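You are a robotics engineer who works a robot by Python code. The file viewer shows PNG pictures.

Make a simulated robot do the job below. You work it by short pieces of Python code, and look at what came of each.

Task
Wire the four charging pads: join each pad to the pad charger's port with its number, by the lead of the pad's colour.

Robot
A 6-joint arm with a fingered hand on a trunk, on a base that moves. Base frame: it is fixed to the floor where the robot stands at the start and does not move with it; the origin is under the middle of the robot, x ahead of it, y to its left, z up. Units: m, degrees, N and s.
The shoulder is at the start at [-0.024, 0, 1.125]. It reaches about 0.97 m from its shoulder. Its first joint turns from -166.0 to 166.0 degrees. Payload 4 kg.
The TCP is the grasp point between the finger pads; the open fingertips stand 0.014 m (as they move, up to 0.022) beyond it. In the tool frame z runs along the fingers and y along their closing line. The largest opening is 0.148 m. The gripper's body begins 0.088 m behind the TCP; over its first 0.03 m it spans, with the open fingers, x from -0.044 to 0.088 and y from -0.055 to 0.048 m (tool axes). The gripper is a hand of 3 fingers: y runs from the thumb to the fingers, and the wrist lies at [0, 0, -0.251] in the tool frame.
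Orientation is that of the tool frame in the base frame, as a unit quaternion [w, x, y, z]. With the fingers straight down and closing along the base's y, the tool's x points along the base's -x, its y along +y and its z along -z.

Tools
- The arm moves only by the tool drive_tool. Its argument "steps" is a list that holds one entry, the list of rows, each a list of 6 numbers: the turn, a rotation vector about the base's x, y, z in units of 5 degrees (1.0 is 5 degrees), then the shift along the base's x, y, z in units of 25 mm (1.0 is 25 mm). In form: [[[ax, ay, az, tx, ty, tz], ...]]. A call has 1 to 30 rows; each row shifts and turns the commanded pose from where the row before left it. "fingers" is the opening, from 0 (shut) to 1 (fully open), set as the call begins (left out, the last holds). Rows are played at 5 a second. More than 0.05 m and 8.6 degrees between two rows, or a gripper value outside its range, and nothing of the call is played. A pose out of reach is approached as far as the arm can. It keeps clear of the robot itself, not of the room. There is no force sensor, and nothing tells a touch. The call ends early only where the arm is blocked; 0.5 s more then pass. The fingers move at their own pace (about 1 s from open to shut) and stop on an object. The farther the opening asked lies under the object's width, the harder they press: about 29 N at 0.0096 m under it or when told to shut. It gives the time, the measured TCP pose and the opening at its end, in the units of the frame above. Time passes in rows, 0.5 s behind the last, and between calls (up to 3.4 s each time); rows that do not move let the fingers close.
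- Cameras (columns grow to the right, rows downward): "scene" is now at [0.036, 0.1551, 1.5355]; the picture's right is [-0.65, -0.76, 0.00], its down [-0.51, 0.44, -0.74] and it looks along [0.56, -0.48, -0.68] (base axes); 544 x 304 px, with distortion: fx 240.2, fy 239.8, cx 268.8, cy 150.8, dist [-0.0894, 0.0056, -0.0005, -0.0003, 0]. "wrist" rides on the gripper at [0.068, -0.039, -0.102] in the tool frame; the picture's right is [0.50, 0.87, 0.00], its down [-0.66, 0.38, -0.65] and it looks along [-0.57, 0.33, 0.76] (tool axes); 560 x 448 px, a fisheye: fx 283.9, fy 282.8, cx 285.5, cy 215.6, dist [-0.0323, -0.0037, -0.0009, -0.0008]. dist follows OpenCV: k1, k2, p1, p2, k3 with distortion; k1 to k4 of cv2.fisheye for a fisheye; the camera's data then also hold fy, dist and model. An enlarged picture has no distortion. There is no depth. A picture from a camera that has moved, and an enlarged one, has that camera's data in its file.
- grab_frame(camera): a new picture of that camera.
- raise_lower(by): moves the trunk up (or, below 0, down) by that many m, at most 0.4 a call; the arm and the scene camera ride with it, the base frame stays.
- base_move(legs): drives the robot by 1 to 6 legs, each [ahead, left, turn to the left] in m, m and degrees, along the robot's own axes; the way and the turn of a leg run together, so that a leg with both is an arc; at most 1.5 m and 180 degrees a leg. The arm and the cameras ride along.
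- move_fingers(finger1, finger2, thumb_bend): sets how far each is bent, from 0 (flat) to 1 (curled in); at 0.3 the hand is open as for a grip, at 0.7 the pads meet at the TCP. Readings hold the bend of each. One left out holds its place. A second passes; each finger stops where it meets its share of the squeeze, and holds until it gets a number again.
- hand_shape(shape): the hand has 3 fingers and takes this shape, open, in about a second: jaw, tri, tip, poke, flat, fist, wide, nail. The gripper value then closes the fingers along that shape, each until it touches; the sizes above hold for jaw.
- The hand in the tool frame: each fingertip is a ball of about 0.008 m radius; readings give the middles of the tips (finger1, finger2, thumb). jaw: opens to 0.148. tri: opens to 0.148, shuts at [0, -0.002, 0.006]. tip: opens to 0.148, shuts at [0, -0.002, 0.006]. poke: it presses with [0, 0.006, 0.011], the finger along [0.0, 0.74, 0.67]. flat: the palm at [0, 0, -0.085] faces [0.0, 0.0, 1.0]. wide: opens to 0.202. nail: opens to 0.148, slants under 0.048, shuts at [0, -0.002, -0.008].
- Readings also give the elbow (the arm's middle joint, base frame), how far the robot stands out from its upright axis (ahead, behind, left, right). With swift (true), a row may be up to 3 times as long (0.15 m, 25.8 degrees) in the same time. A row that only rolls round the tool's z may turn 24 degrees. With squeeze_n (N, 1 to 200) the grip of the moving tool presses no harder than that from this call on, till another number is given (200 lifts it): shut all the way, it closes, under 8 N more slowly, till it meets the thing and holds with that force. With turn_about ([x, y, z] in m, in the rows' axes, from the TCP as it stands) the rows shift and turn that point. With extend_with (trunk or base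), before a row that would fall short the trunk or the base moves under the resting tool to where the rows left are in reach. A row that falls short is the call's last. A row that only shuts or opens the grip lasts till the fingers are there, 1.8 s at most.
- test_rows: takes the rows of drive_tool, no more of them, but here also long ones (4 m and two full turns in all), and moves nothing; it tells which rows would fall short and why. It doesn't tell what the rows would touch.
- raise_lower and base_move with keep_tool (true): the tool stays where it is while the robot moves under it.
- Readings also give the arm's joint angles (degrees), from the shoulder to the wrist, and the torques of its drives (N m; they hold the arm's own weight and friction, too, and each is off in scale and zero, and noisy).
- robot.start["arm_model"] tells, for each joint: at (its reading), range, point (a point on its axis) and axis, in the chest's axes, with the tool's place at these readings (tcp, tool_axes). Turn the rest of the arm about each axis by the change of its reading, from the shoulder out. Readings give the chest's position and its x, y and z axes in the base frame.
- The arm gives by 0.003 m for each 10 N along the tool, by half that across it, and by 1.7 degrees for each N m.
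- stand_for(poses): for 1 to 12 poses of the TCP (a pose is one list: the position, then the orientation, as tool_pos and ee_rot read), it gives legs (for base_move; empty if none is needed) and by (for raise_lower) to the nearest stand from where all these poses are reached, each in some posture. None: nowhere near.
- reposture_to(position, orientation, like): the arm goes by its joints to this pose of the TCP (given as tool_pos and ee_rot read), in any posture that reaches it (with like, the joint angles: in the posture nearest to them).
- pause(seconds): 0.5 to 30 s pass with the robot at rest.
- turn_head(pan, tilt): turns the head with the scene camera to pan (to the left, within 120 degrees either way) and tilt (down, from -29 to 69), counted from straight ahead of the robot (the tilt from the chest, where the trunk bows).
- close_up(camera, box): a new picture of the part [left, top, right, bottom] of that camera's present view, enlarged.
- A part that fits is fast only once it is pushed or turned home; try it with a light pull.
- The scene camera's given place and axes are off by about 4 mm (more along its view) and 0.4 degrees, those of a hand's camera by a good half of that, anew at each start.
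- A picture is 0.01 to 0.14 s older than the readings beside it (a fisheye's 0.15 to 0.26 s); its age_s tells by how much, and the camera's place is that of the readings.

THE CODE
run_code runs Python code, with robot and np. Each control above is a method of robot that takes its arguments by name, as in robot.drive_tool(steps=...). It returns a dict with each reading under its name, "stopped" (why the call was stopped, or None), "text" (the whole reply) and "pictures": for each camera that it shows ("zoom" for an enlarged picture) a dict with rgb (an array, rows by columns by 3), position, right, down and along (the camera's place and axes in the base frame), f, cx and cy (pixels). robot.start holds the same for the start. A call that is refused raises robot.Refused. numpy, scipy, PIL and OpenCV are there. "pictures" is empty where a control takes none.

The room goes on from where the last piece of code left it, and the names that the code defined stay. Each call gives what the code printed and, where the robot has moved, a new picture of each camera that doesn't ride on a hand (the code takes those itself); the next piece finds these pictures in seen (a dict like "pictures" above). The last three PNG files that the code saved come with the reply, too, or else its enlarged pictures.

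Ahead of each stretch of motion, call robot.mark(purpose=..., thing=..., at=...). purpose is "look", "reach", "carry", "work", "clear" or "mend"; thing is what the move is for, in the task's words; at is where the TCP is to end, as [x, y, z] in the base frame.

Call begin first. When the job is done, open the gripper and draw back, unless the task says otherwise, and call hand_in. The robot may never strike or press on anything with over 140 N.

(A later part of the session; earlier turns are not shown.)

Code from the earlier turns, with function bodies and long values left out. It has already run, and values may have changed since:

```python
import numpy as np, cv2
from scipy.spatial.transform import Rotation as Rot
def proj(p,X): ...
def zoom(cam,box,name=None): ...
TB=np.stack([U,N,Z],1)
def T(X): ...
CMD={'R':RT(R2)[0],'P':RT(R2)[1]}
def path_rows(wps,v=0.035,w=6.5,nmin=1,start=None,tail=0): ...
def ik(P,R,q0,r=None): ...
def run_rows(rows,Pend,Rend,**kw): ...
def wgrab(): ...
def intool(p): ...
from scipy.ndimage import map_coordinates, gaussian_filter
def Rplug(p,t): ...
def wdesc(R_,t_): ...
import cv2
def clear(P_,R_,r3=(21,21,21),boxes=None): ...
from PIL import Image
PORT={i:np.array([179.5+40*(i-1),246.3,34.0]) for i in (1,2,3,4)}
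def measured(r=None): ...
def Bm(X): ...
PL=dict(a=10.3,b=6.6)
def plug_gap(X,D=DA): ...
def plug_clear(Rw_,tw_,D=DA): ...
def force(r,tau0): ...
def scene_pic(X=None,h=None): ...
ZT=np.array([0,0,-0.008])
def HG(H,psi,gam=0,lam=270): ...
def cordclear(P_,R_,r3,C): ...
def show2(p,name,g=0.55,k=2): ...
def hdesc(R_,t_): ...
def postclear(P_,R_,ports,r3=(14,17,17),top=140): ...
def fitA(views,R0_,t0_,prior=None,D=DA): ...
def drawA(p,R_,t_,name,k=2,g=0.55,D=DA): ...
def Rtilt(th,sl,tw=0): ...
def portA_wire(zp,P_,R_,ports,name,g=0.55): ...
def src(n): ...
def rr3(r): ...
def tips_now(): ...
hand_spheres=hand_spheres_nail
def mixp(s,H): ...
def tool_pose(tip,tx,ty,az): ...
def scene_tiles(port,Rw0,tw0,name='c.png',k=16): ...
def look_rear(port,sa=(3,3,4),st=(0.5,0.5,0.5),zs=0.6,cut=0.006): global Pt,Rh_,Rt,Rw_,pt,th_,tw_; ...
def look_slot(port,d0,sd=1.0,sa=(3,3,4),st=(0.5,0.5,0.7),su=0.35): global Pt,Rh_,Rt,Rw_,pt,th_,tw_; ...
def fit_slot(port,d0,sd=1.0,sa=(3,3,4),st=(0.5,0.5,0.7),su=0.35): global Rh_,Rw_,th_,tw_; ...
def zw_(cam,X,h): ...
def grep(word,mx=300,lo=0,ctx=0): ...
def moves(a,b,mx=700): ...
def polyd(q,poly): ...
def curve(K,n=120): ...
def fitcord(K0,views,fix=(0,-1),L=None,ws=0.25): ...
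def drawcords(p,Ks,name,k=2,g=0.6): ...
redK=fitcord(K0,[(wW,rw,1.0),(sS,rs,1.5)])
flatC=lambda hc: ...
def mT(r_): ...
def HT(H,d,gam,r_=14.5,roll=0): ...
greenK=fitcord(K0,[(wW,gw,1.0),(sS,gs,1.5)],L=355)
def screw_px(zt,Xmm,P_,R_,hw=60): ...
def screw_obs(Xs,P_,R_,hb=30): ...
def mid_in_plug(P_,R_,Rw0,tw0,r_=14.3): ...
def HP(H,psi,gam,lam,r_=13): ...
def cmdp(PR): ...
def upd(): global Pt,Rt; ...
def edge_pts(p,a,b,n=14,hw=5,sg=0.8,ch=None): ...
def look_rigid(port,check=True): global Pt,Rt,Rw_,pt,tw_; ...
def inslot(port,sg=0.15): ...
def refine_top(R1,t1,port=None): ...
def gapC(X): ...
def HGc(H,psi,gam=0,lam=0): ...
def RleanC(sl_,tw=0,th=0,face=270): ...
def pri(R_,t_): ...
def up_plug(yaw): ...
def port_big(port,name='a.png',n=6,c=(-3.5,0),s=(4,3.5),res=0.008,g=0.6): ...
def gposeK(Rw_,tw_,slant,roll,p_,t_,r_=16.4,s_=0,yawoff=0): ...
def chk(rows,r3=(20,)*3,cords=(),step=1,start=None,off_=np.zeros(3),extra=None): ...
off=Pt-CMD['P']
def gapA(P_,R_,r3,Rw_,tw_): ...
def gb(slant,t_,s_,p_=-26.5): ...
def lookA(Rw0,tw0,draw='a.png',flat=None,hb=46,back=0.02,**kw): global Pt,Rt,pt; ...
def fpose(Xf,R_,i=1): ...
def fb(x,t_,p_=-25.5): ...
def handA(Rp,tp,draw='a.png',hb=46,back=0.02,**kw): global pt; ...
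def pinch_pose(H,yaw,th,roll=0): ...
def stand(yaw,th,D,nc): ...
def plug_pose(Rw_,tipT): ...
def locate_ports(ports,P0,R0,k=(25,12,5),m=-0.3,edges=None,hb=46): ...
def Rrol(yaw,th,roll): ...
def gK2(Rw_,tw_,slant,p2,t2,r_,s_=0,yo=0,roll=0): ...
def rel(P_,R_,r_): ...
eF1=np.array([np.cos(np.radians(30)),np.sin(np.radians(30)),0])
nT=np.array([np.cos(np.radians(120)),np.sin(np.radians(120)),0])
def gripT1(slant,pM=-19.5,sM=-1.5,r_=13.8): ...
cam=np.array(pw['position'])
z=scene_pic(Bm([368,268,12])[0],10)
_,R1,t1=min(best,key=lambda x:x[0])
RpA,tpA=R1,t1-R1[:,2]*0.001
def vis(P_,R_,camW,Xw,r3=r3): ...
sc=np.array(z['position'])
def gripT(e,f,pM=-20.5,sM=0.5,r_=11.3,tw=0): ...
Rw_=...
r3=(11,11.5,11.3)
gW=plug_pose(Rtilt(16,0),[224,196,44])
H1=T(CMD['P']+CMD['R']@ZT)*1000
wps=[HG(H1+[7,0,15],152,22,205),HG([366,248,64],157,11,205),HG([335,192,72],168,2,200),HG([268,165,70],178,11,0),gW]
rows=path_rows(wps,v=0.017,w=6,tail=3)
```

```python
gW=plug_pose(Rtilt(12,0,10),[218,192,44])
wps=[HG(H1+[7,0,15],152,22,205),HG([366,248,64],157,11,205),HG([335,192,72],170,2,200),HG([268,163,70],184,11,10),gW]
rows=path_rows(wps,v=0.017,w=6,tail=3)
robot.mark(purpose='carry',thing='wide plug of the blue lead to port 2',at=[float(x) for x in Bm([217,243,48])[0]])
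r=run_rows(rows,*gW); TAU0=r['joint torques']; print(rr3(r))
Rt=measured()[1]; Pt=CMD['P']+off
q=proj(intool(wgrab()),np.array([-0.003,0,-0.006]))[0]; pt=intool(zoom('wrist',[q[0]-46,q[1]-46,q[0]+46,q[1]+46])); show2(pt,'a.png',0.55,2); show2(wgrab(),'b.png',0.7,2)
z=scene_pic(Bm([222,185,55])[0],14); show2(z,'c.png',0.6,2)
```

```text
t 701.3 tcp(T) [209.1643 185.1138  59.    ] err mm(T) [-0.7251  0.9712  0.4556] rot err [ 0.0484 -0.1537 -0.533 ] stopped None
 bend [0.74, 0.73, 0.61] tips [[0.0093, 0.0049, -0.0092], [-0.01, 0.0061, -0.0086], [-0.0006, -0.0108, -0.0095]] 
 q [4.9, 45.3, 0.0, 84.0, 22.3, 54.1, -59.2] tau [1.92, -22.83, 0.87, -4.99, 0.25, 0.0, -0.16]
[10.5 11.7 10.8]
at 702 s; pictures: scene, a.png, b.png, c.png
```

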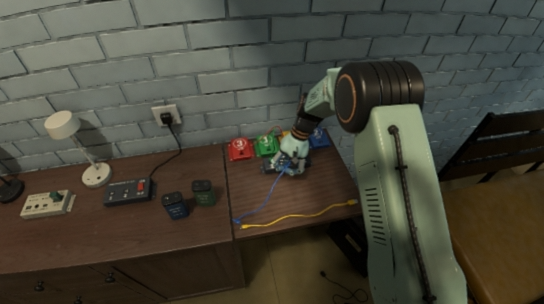

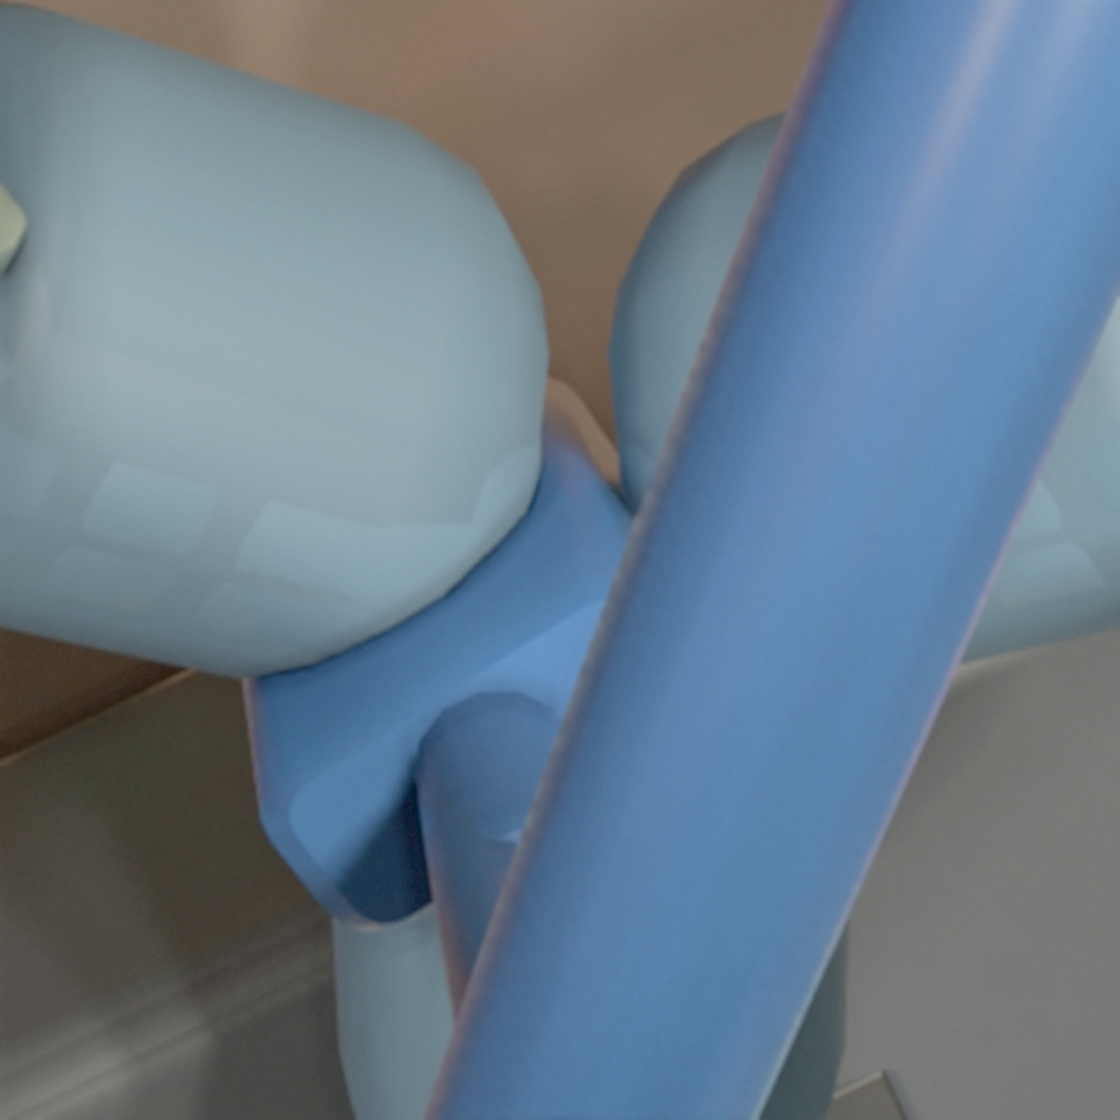

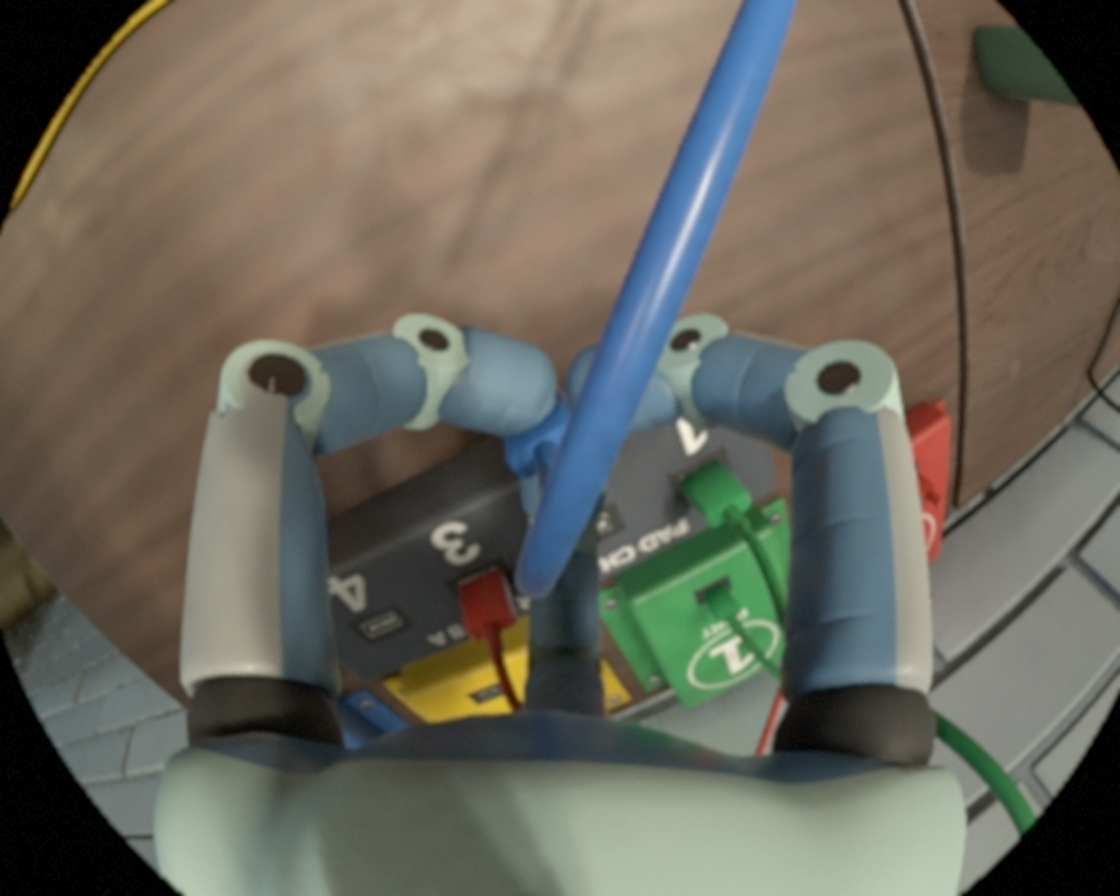

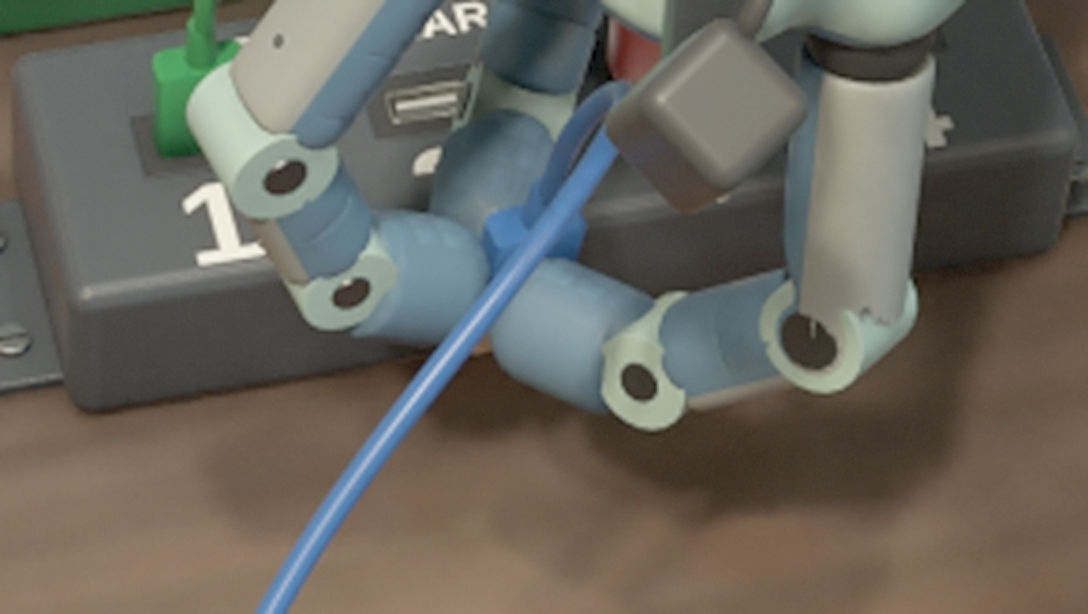

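```python
ob={'body':[(245,685),(255,780),(262,825),(295,870),(335,915),(375,930),(420,912)],'rear':[(292,810),(305,785),(400,728),(500,660),(580,606),(300,840),(340,893),(375,918),(410,915)],'rel':[(418,770),(440,715),(490,691),(545,705),(423,830)]}
R1,t1,s=fitA([(pt,ob,2.0)],RpA,tpA); print(hdesc(R1,t1),wdesc(Rt@R1,Pt+Rt@t1),s.sd.round(2),round(s.cost,1))
X=(tips_now()-t1)@R1*1000; print(X.round(1).tolist(),plug_gap(X).round(1)); drawA(pt,R1,t1,'a.png')
z=scene_pic(Bm([222,187,52])[0],7); drawA(z,Rt@R1,Pt+Rt@t1,'c.png')
im=pt['rgb'][150:300,240:350]; Image.fromarray(cv2.resize((255*(im/255.)**0.55).astype(np.uint8),None,fx=7,fy=7,interpolation=cv2.INTER_CUBIC)).save('b.png')
```

```text
tool tip [-10.46  -3.77  10.66] axis tilt x -17.02 y -0.39 normal az 117.2 tip [216.57 187.64  43.75] axis [-0.079  0.059 -0.995] (yaw 143.3) top [-0.174  0.982  0.072] [2.74 1.2  1.45 1.54 2.44 1.18] 3.4
[[13.4, 2.7, -24.6], [-1.4, 11.6, -19.4], [-0.9, -7.9, -22.2]] [5.7 7.7 4. ]
at 702 s; pictures: scene, a.png, c.png, b.png
```

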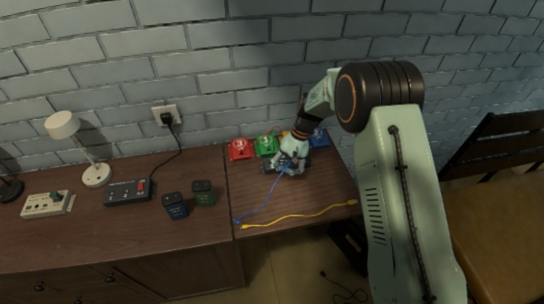

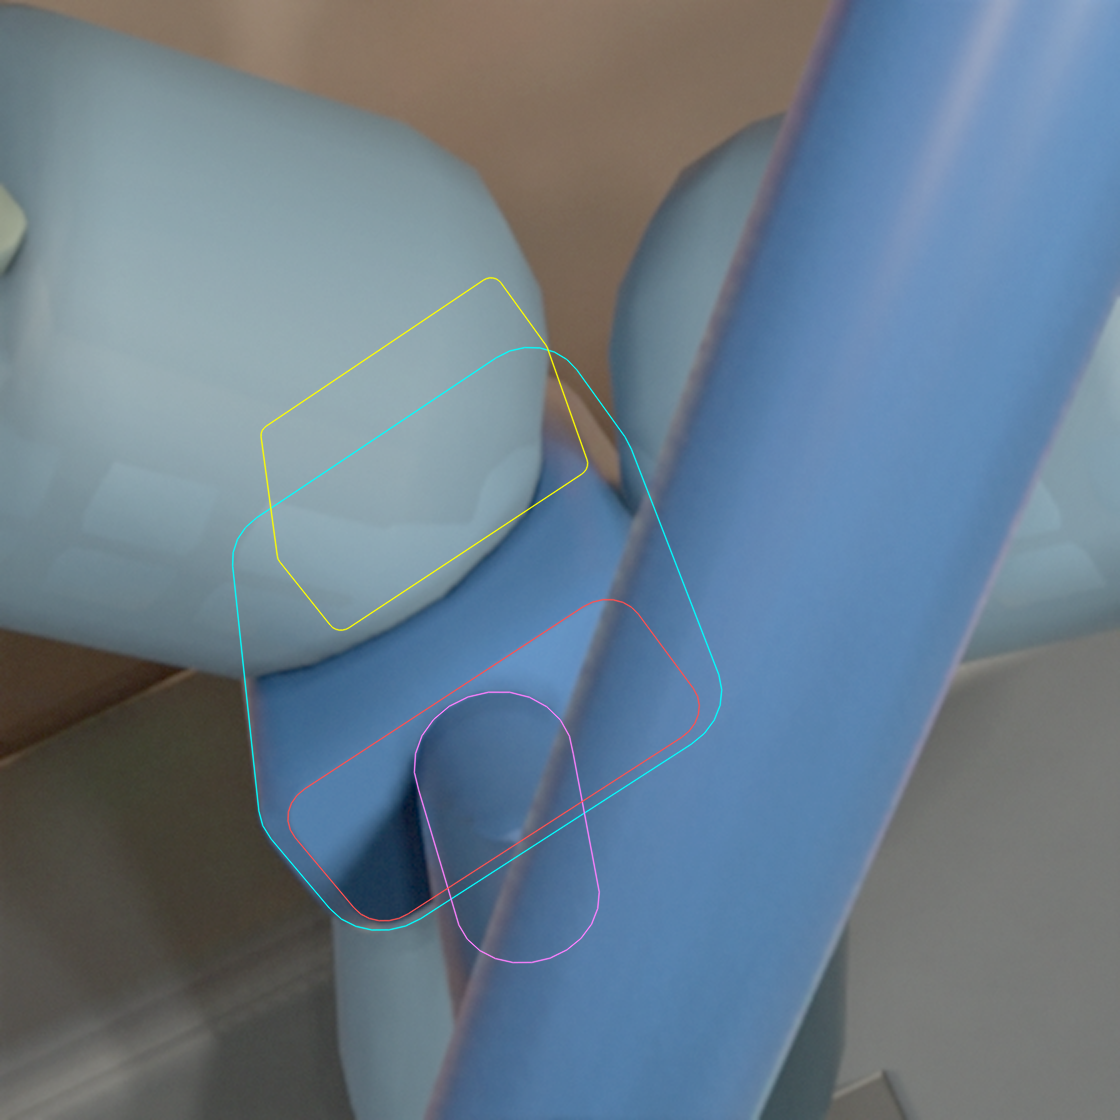

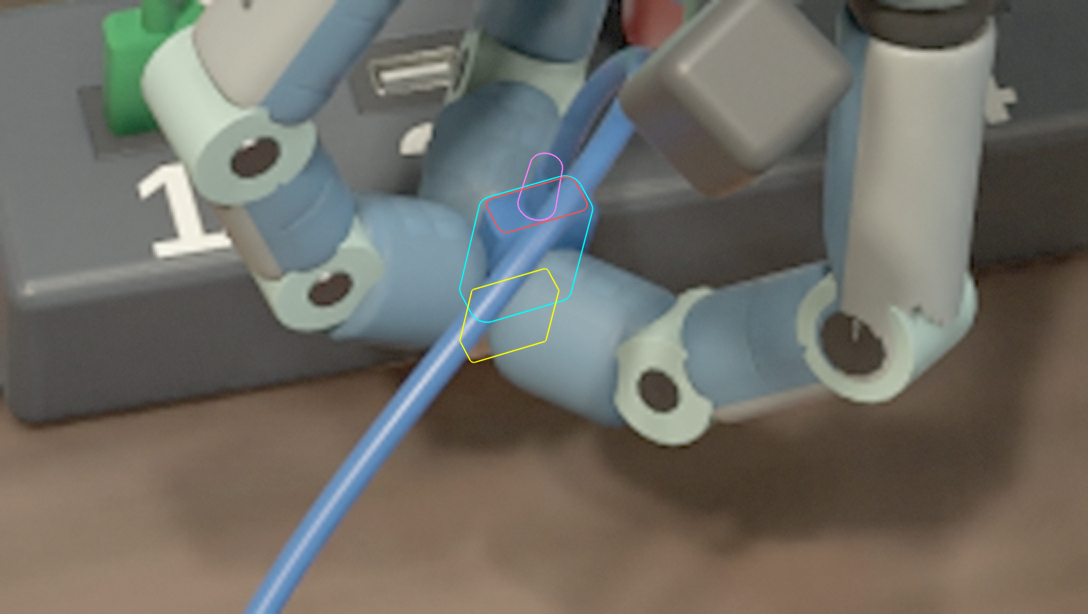

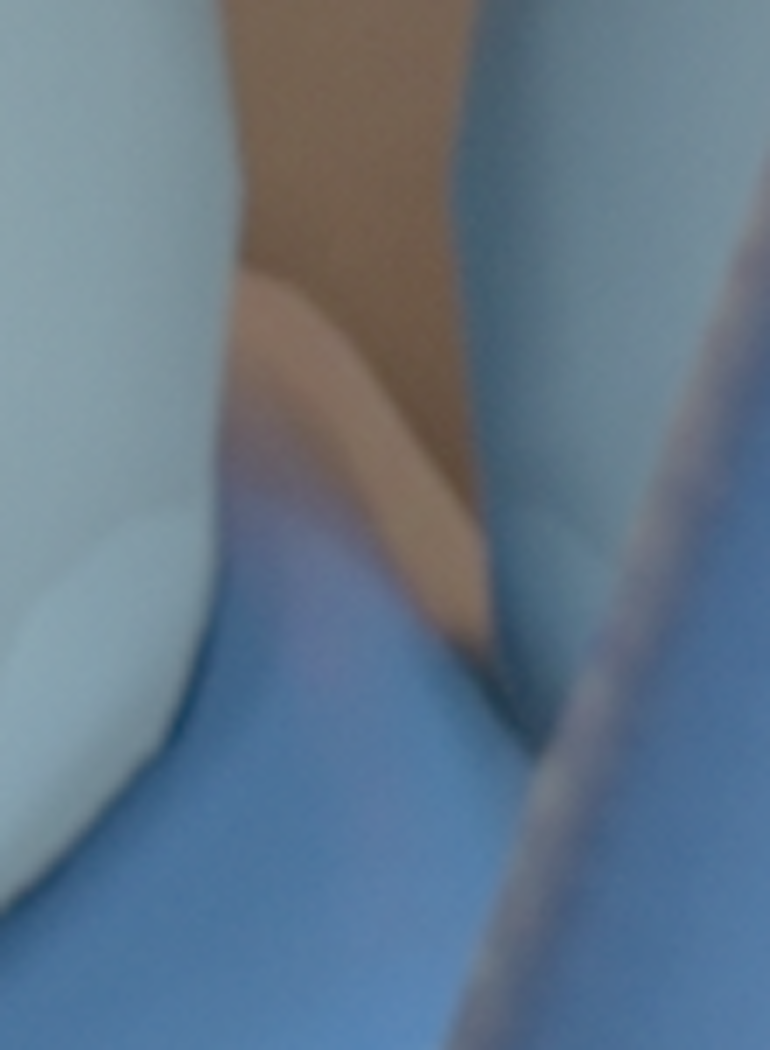

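```python
ob['body']+= [(552,377),(566,383),(580,397),(600,426),(615,449)]
R1,t1,s=fitA([(pt,ob,2.0)],R1,t1); print(hdesc(R1,t1),wdesc(Rt@R1,Pt+Rt@t1),s.sd.round(2),round(s.cost,1))
X=(tips_now()-t1)@R1*1000; print(X.round(1).tolist(),plug_gap(X).round(1)); drawA(pt,R1,t1,'a.png')
z=scene_pic(Bm([227,180,55])[0],3.5); print(z['f'],z['rgb'].shape); drawA(z,Rt@R1,Pt+Rt@t1,'c.png'); show2(z,'b.png',0.6,2)
print(((measured()[0]-Pt)@TB*1000).round(1))
```

```text
tool tip [-12.44  -2.66  11.32] axis tilt x -19.02 y 0.85 normal az 117.5 tip [217.12 189.64  42.61] axis [-0.065  0.097 -0.993] (yaw 123.6) top [-0.156  0.982  0.106] [0.45 0.44 0.82 0.67 0.58 0.93] 4.1
[[13.8, 1.6, -26.1], [-0.7, 10.6, -20.2], [-0.5, -8.8, -23.8]] [6.1 6.6 4.9]
2992.4 (307, 544, 3)
[-0.8 -0.4  1.5]
at 702 s; pictures: scene, a.png, c.png, b.png
```

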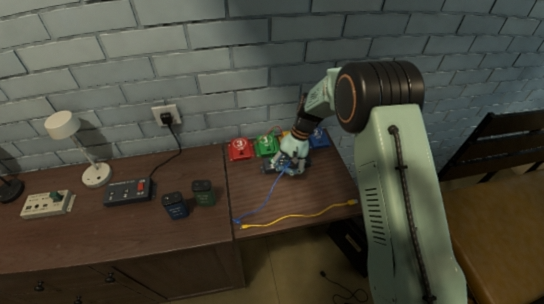

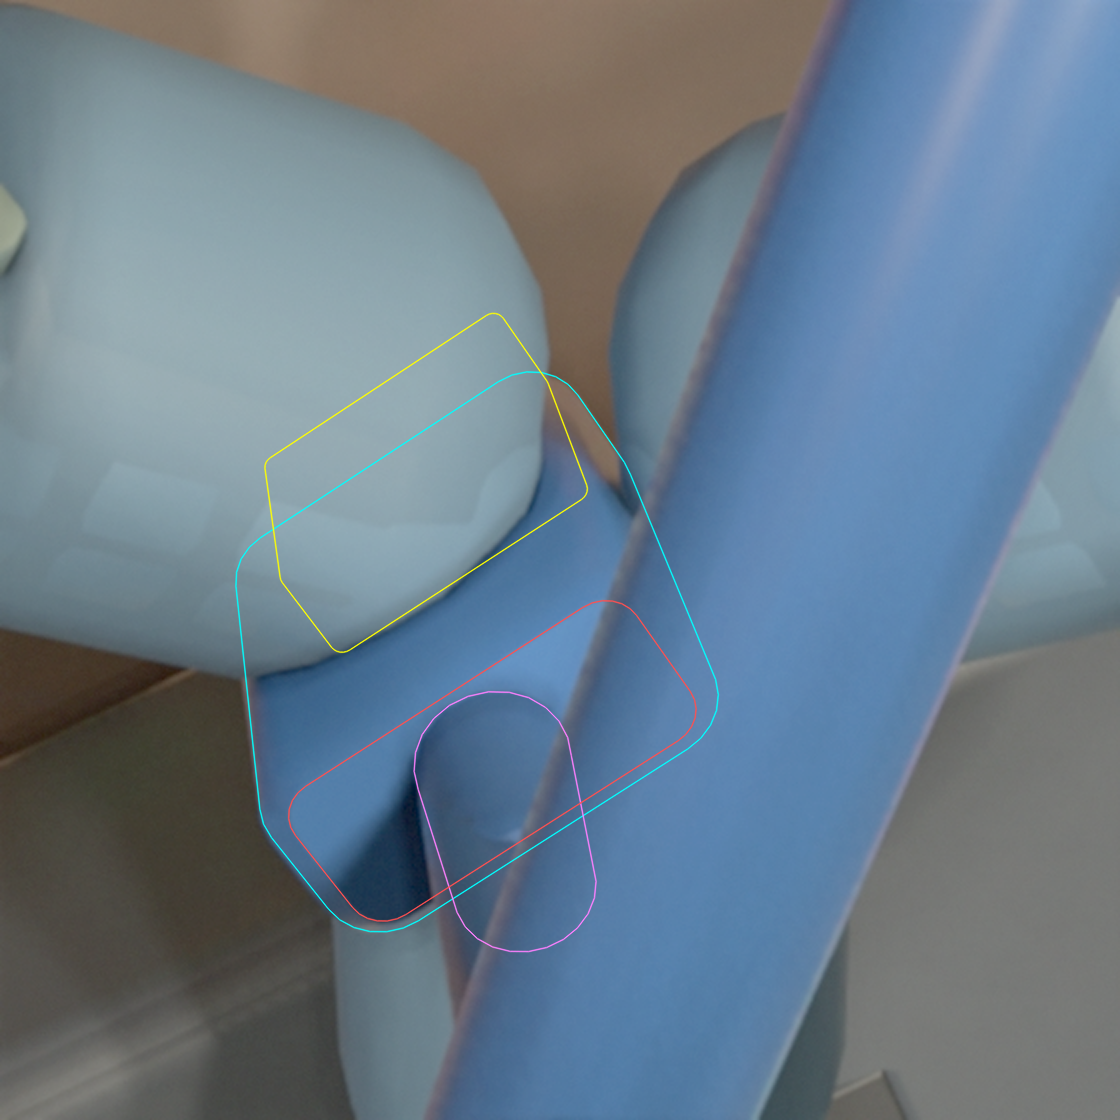

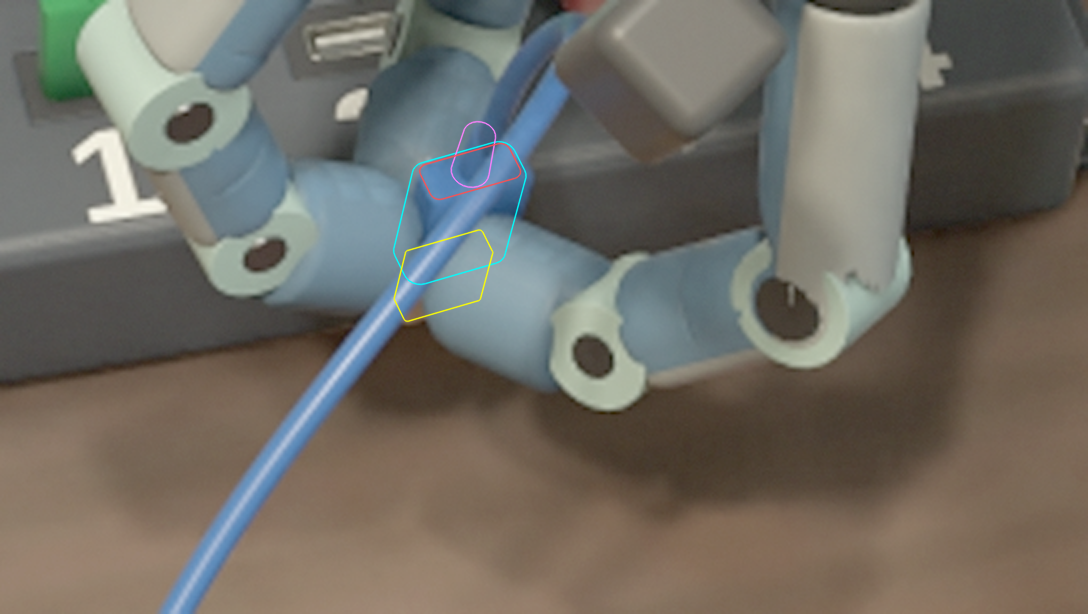

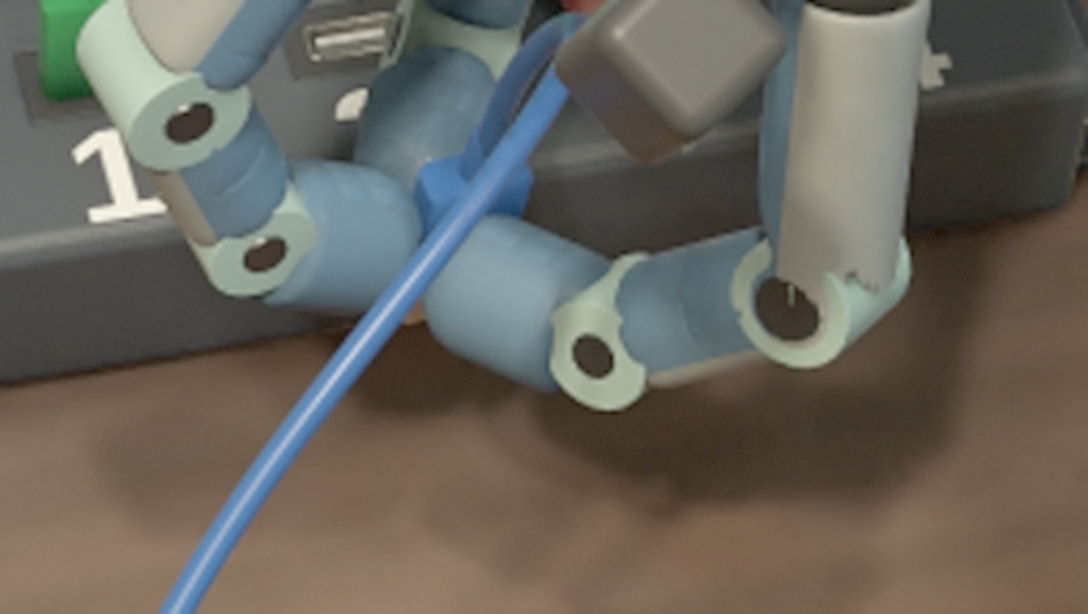

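```python
RpA,tpA=R1,t1
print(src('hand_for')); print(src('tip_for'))
CRF=np.array([-6.0,-2.22,0])
def cornerpose(th,sl_,c,tw_=0,Rp=None,tp=None):
    """true hand pose with the plug's right front tip corner at port-relative c"""
    Rp=RpA if Rp is None else Rp; tp=tpA if tp is None else tp
    Rw_=Rtilt(th,sl_,tw_); t_=Bm(np.array(PORT[PN])+c)[0]-Rw_@CRF/1000; R_=Rw_@Rp.T; return t_-R_@tp,R_
def tipcorners(Rw_,tw_): return (T(tw_+np.array([[-6,-2.22,0],[6,-2.22,0],[-6,2.22,0],[6,2.22,0]])/1000@Rw_.T)*1000-PORT[PN]).round(2).tolist()
PN=2; r3=(11,11.5,11.3)
for th,sl_,c in ((15,-6,[5.1,-1.2,4.5]),(15,-6,[5.1,-1.2,-0.9]),(15,-6,[6.0,-1.9,-2.2]),(10,-2,[6.1,-2.0,-2.9])):
    P_,R_=cornerpose(th,sl_,c); print(th,sl_,tipcorners(R_@RpA,P_+R_@tpA),(-R_[:,2]@TB).round(2),clear(P_,R_,r3).get('charger'),postclear(P_,R_,[1,3],r3,64),postclear(P_,R_,[1],r3,85))
hv=cornerpose(15,-6,[5.1,-1.2,4.5]); hv=(hv[0]-TB@np.array([0,0.0006,0]),hv[1])
m1=cornerpose(12,-2,[2,-24,7.5],9)
rows=path_rows([m1,hv],v=0.008,w=3,tail=3)
chk(rows,r3,[redK,greenK],step=1,extra=lambda P_,R_:(plug_clear(R_@RpA,P_+R_@tpA),postclear(P_,R_,[1,3],r3,70)))
```

```text
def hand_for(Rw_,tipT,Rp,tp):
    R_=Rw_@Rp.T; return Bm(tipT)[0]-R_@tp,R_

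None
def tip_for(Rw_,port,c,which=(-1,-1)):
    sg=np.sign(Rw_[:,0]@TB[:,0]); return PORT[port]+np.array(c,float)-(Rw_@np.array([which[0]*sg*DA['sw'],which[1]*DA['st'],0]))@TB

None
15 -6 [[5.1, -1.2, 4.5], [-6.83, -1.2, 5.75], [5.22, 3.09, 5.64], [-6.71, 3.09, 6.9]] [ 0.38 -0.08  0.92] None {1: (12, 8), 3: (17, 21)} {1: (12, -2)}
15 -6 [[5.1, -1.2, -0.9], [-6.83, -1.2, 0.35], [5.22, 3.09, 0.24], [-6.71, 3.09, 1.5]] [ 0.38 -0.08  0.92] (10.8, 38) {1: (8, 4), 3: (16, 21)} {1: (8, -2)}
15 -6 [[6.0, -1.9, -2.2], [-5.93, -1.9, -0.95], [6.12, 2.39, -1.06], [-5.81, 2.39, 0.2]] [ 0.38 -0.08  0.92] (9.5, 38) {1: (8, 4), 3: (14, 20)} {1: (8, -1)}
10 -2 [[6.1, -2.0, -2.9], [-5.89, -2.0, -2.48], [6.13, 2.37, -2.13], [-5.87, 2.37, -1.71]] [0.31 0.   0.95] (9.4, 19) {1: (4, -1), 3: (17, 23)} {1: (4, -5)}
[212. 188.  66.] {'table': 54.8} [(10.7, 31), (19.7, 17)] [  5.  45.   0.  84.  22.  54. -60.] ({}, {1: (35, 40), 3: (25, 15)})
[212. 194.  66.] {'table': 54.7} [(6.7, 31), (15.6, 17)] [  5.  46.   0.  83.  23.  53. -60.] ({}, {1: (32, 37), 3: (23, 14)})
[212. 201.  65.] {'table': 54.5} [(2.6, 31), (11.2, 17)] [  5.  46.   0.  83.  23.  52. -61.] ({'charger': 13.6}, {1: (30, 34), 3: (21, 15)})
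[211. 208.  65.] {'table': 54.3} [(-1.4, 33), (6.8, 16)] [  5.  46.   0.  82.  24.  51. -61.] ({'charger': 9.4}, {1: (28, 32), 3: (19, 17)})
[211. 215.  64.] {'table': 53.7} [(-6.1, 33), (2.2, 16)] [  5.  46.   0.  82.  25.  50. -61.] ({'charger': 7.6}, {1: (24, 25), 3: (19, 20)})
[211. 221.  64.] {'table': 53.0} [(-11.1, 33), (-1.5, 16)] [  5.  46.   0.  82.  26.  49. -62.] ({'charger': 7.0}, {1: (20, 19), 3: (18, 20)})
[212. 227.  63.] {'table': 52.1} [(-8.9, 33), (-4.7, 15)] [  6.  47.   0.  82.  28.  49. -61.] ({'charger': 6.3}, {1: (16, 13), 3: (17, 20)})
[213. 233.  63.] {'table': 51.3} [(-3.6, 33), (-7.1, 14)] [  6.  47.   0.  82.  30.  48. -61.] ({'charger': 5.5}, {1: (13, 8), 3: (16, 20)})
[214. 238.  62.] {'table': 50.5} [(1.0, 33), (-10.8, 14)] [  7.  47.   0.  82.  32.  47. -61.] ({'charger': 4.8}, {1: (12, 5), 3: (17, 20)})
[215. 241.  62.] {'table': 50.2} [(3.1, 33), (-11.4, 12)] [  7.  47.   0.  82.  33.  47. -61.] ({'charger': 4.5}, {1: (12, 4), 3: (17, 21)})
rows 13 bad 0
at 702 s; pictures: none, as the robot has not moved
```

```python
r=run_rows(rows,*hv); print(rr3(r),(force(r,TAU0)@TB).round(1)); TAU0=r['joint torques']
Pt,Rt=measured()
def shot(hb=46):
    global pt
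    q=proj(intool(wgrab()),np.array([-0.003,0,-0.006]))[0]; pt=intool(zoom('wrist',[q[0]-hb,q[1]-hb,q[0]+hb,q[1]+hb])); return pt
shot(); drawA(pt,RpA,tpA,'a.png'); show2(wgrab(),'b.png',0.7,2)
z=scene_pic(Bm([215,260,70])[0],34); show2(z,'c.png',0.6,2)
```

```text
t 704.3 tcp(T) [214.1707 242.2752  56.    ] err mm(T) [2.4341 0.7912 1.6417] rot err [-0.1324 -0.2022 -0.3506] stopped None
 bend [0.74, 0.73, 0.62] tips [[0.0076, 0.0051, -0.0103], [-0.01, 0.0061, -0.0086], [-0.0006, -0.0108, -0.0095]] 
 q [6.8, 47.4, 0.0, 81.4, 32.9, 46.6, -60.9] tau [2.27, -23.86, 0.1, -5.52, 0.27, -0.24, -0.11]
[ 9.2 11.7 10.8] [ 0.9 -0.3 -0.8]
at 704 s; pictures: scene, a.png, b.png, c.png
```

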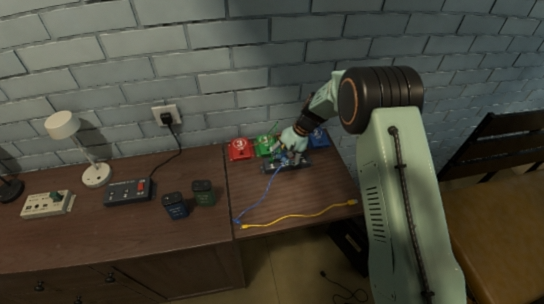

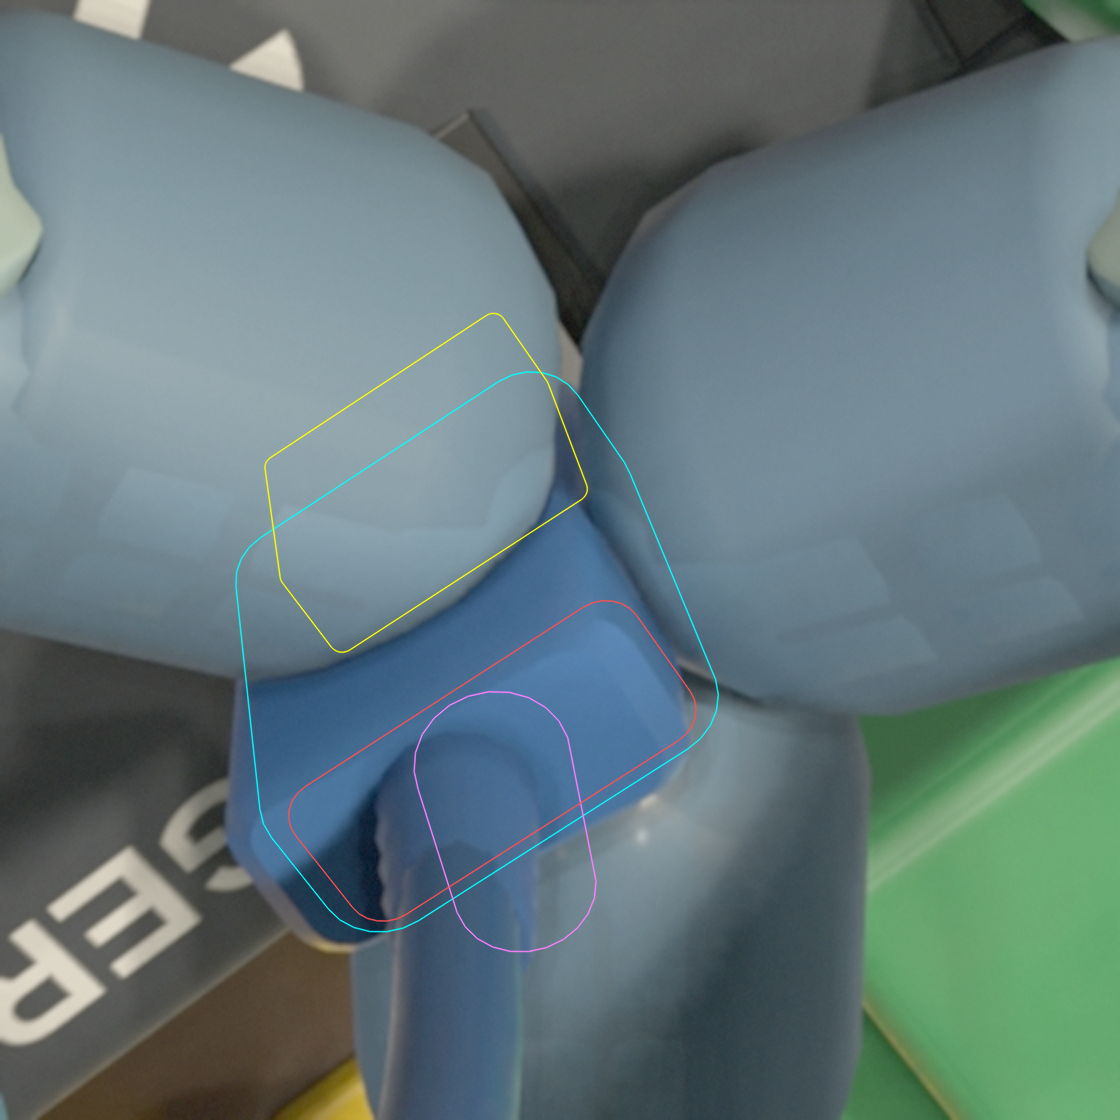

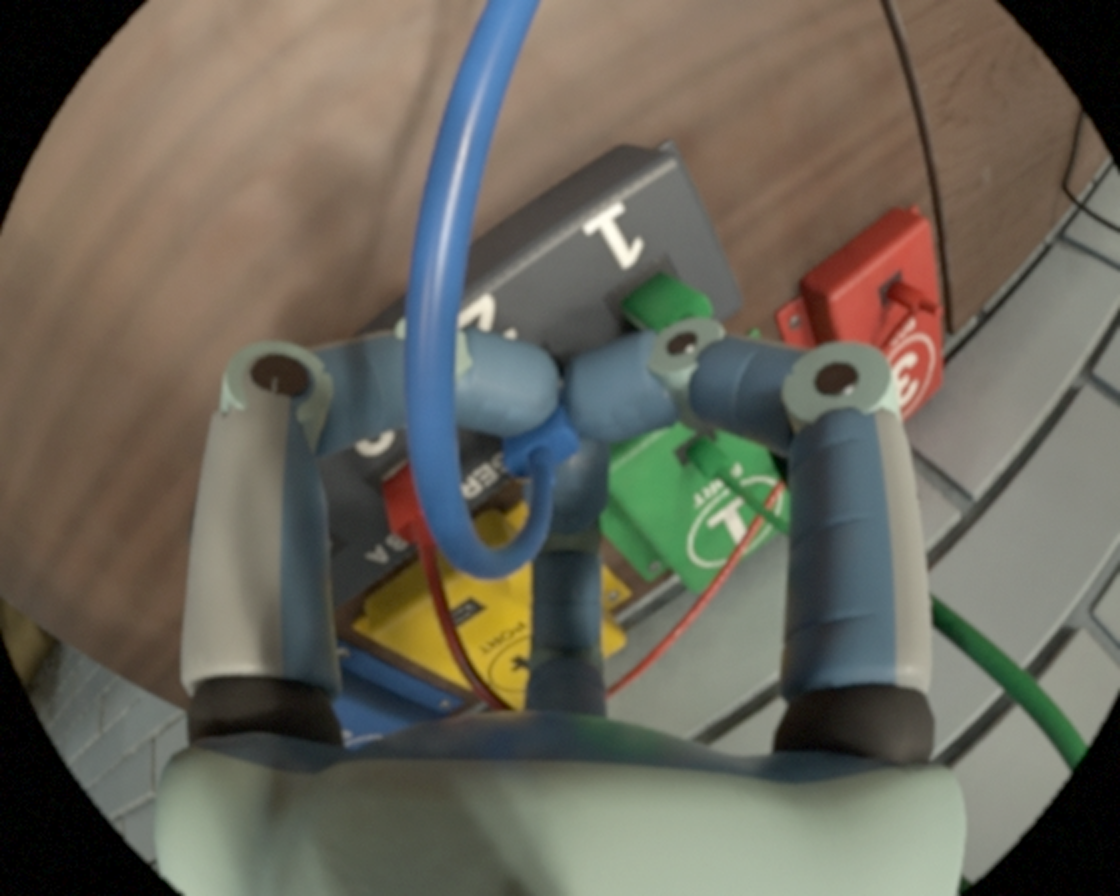

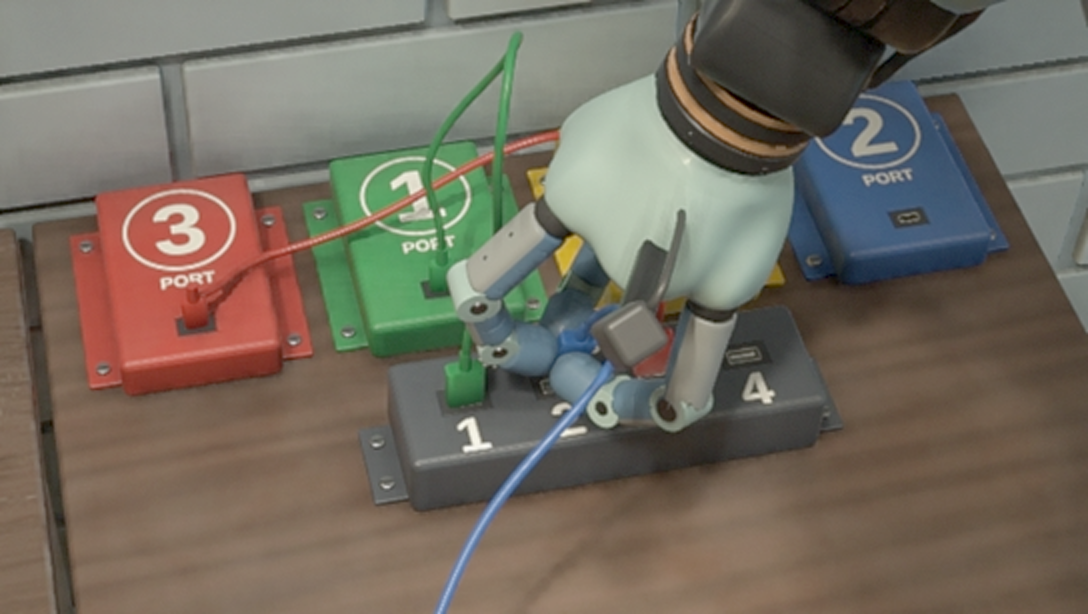

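```python
def enh(p,name,box=None,k=2,ch=None,lo=1,hi=99):
    im=p['rgb'].astype(float)
    if box: im=im[box[1]:box[3],box[0]:box[2]]
    g=gaussian_filter(im,(0.7,0.7,0)); a,b=np.percentile(g,lo),np.percentile(g,hi); g=np.clip((g-a)/(b-a),0,1)**0.8
    Image.fromarray(cv2.resize((255*g).astype(np.uint8),None,fx=k,fy=k,interpolation=cv2.INTER_CUBIC)).save(name)
def avgshot(n=4,hb=46):
    ps=[shot(hb) for _ in range(n)]; p=dict(ps[-1]); p['rgb']=np.mean([q['rgb'].astype(float) for q in ps],0).round().astype(np.uint8); return p
pt=avgshot(); enh(pt,'a.png',hi=97)
z=scene_pic(Bm([227,236,45])[0],4); show2(z,'c.png',0.6,2)
```

```text
at 704 s; pictures: a.png, c.png
```

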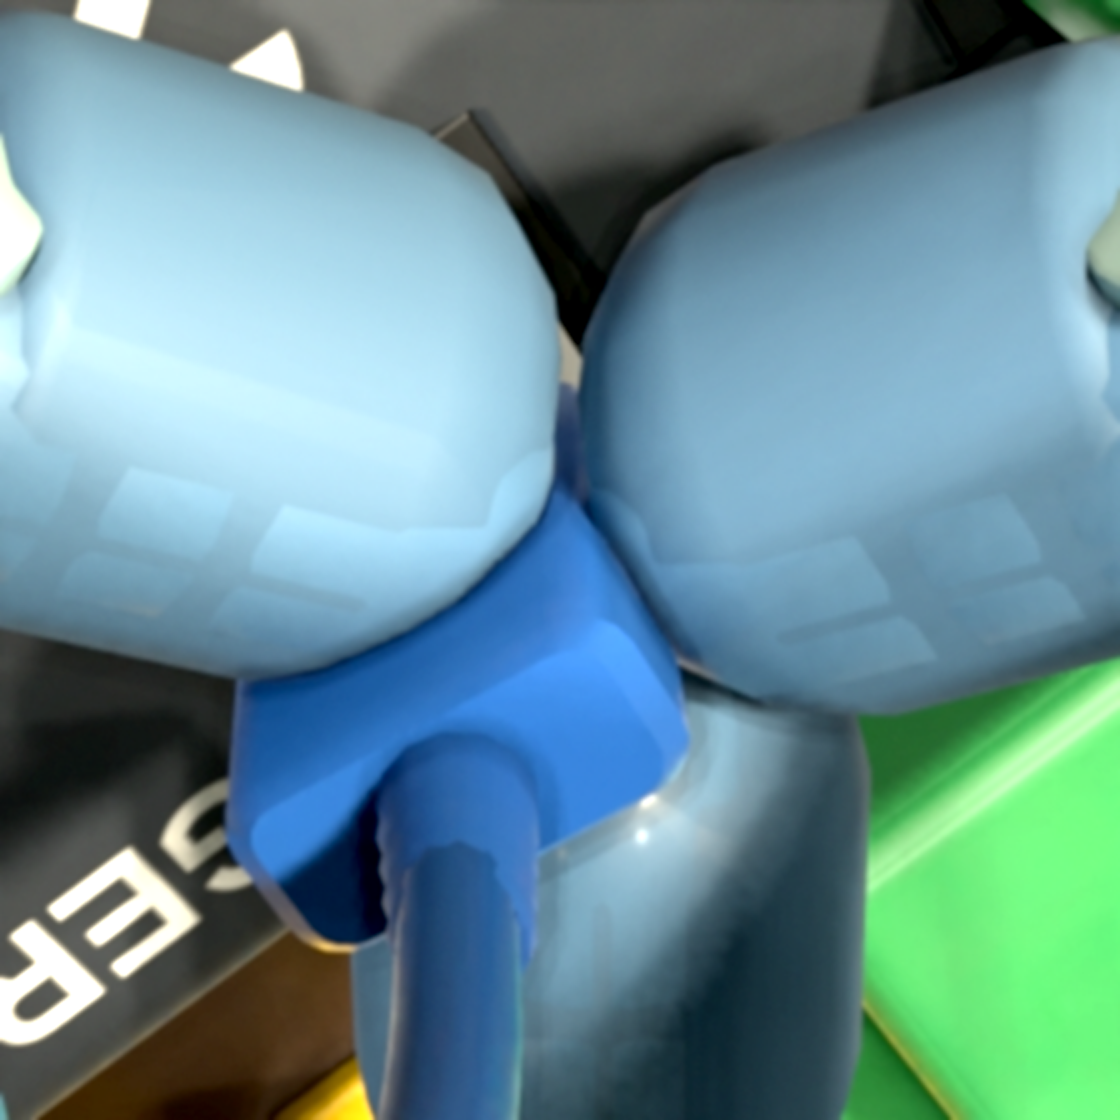

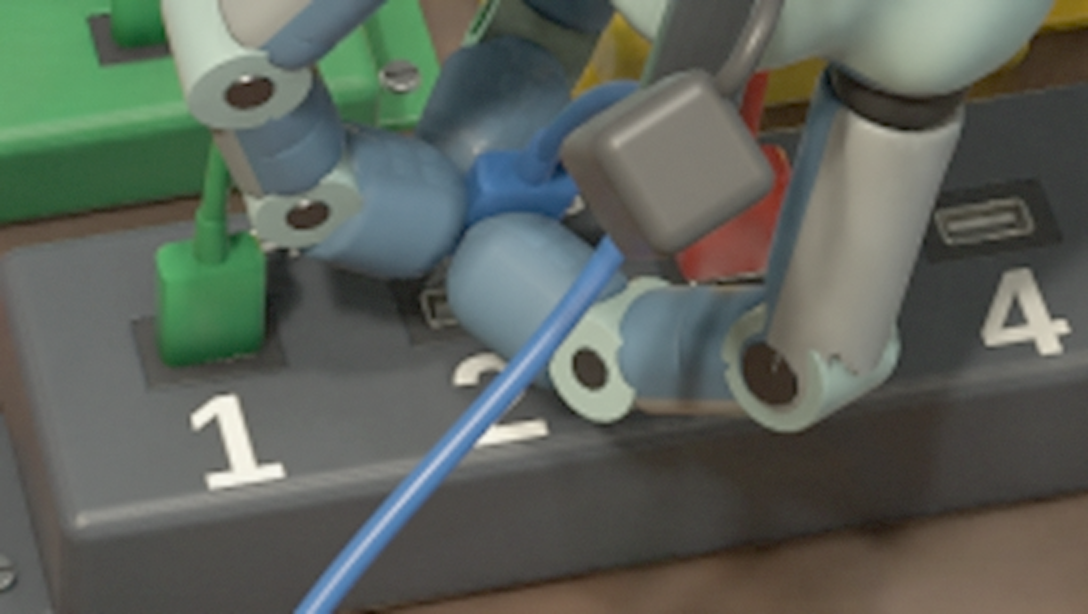

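```python
ob={'body':[(236,690),(231,760),(227,825),(240,870),(285,923),(318,949),(350,952),(382,938),(545,853),(630,806),(672,775),(688,745),(684,700),(566,384),(577,391)],'rear':[(252,840),(264,820),(340,775),(440,715),(520,672),(560,652),(590,650),(606,665),(660,750),(655,783),(275,880),(312,930),(340,943)],'shell':[(561,326),(570,340),(580,356)],'rel':[(380,800),(410,750),(455,733),(505,748),(537,810),(384,900),(536,900)]}
R1,t1,s=fitA([(pt,ob,2.0)],RpA,tpA); print(hdesc(R1,t1),s.sd.round(2),round(s.cost,1))
X=(tips_now()-t1)@R1*1000; print(X.round(1).tolist(),plug_gap(X).round(1)); drawA(pt,R1,t1,'a.png')
P0=0.5*(measured()[0]+CMD['P']+TB@np.array([0.5,0.6,0.3])/1000); R0=measured()[1]
z1=zoom('wrist',[300,105,370,175]); z3=zoom('wrist',[165,205,235,275])
portA_wire(pt,P0,R0,[1,2],'b.png'); portA_wire(z1,P0,R0,[1],'c.png')
print(tipcorners(R0@R1,P0+R0@t1),PL)
```

```text
tool tip [-10.73  -1.79  11.44] axis tilt x -13.22 y 3.26 normal az 118.5 [0.32 0.34 0.4  0.59 0.37 0.68] 5.2
[[14.7, 1.5, -25.1], [-0.1, 10.7, -19.9], [0.3, -8.8, -23.1]] [7.  6.8 4.9]
[[4.7, -1.29, 5.49], [-7.04, -1.36, 7.99], [4.9, 3.01, 6.56], [-6.84, 2.95, 9.06]] {'a': 10.3, 'b': 6.6}
at 704 s; pictures: scene, a.png, b.png, c.png
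```

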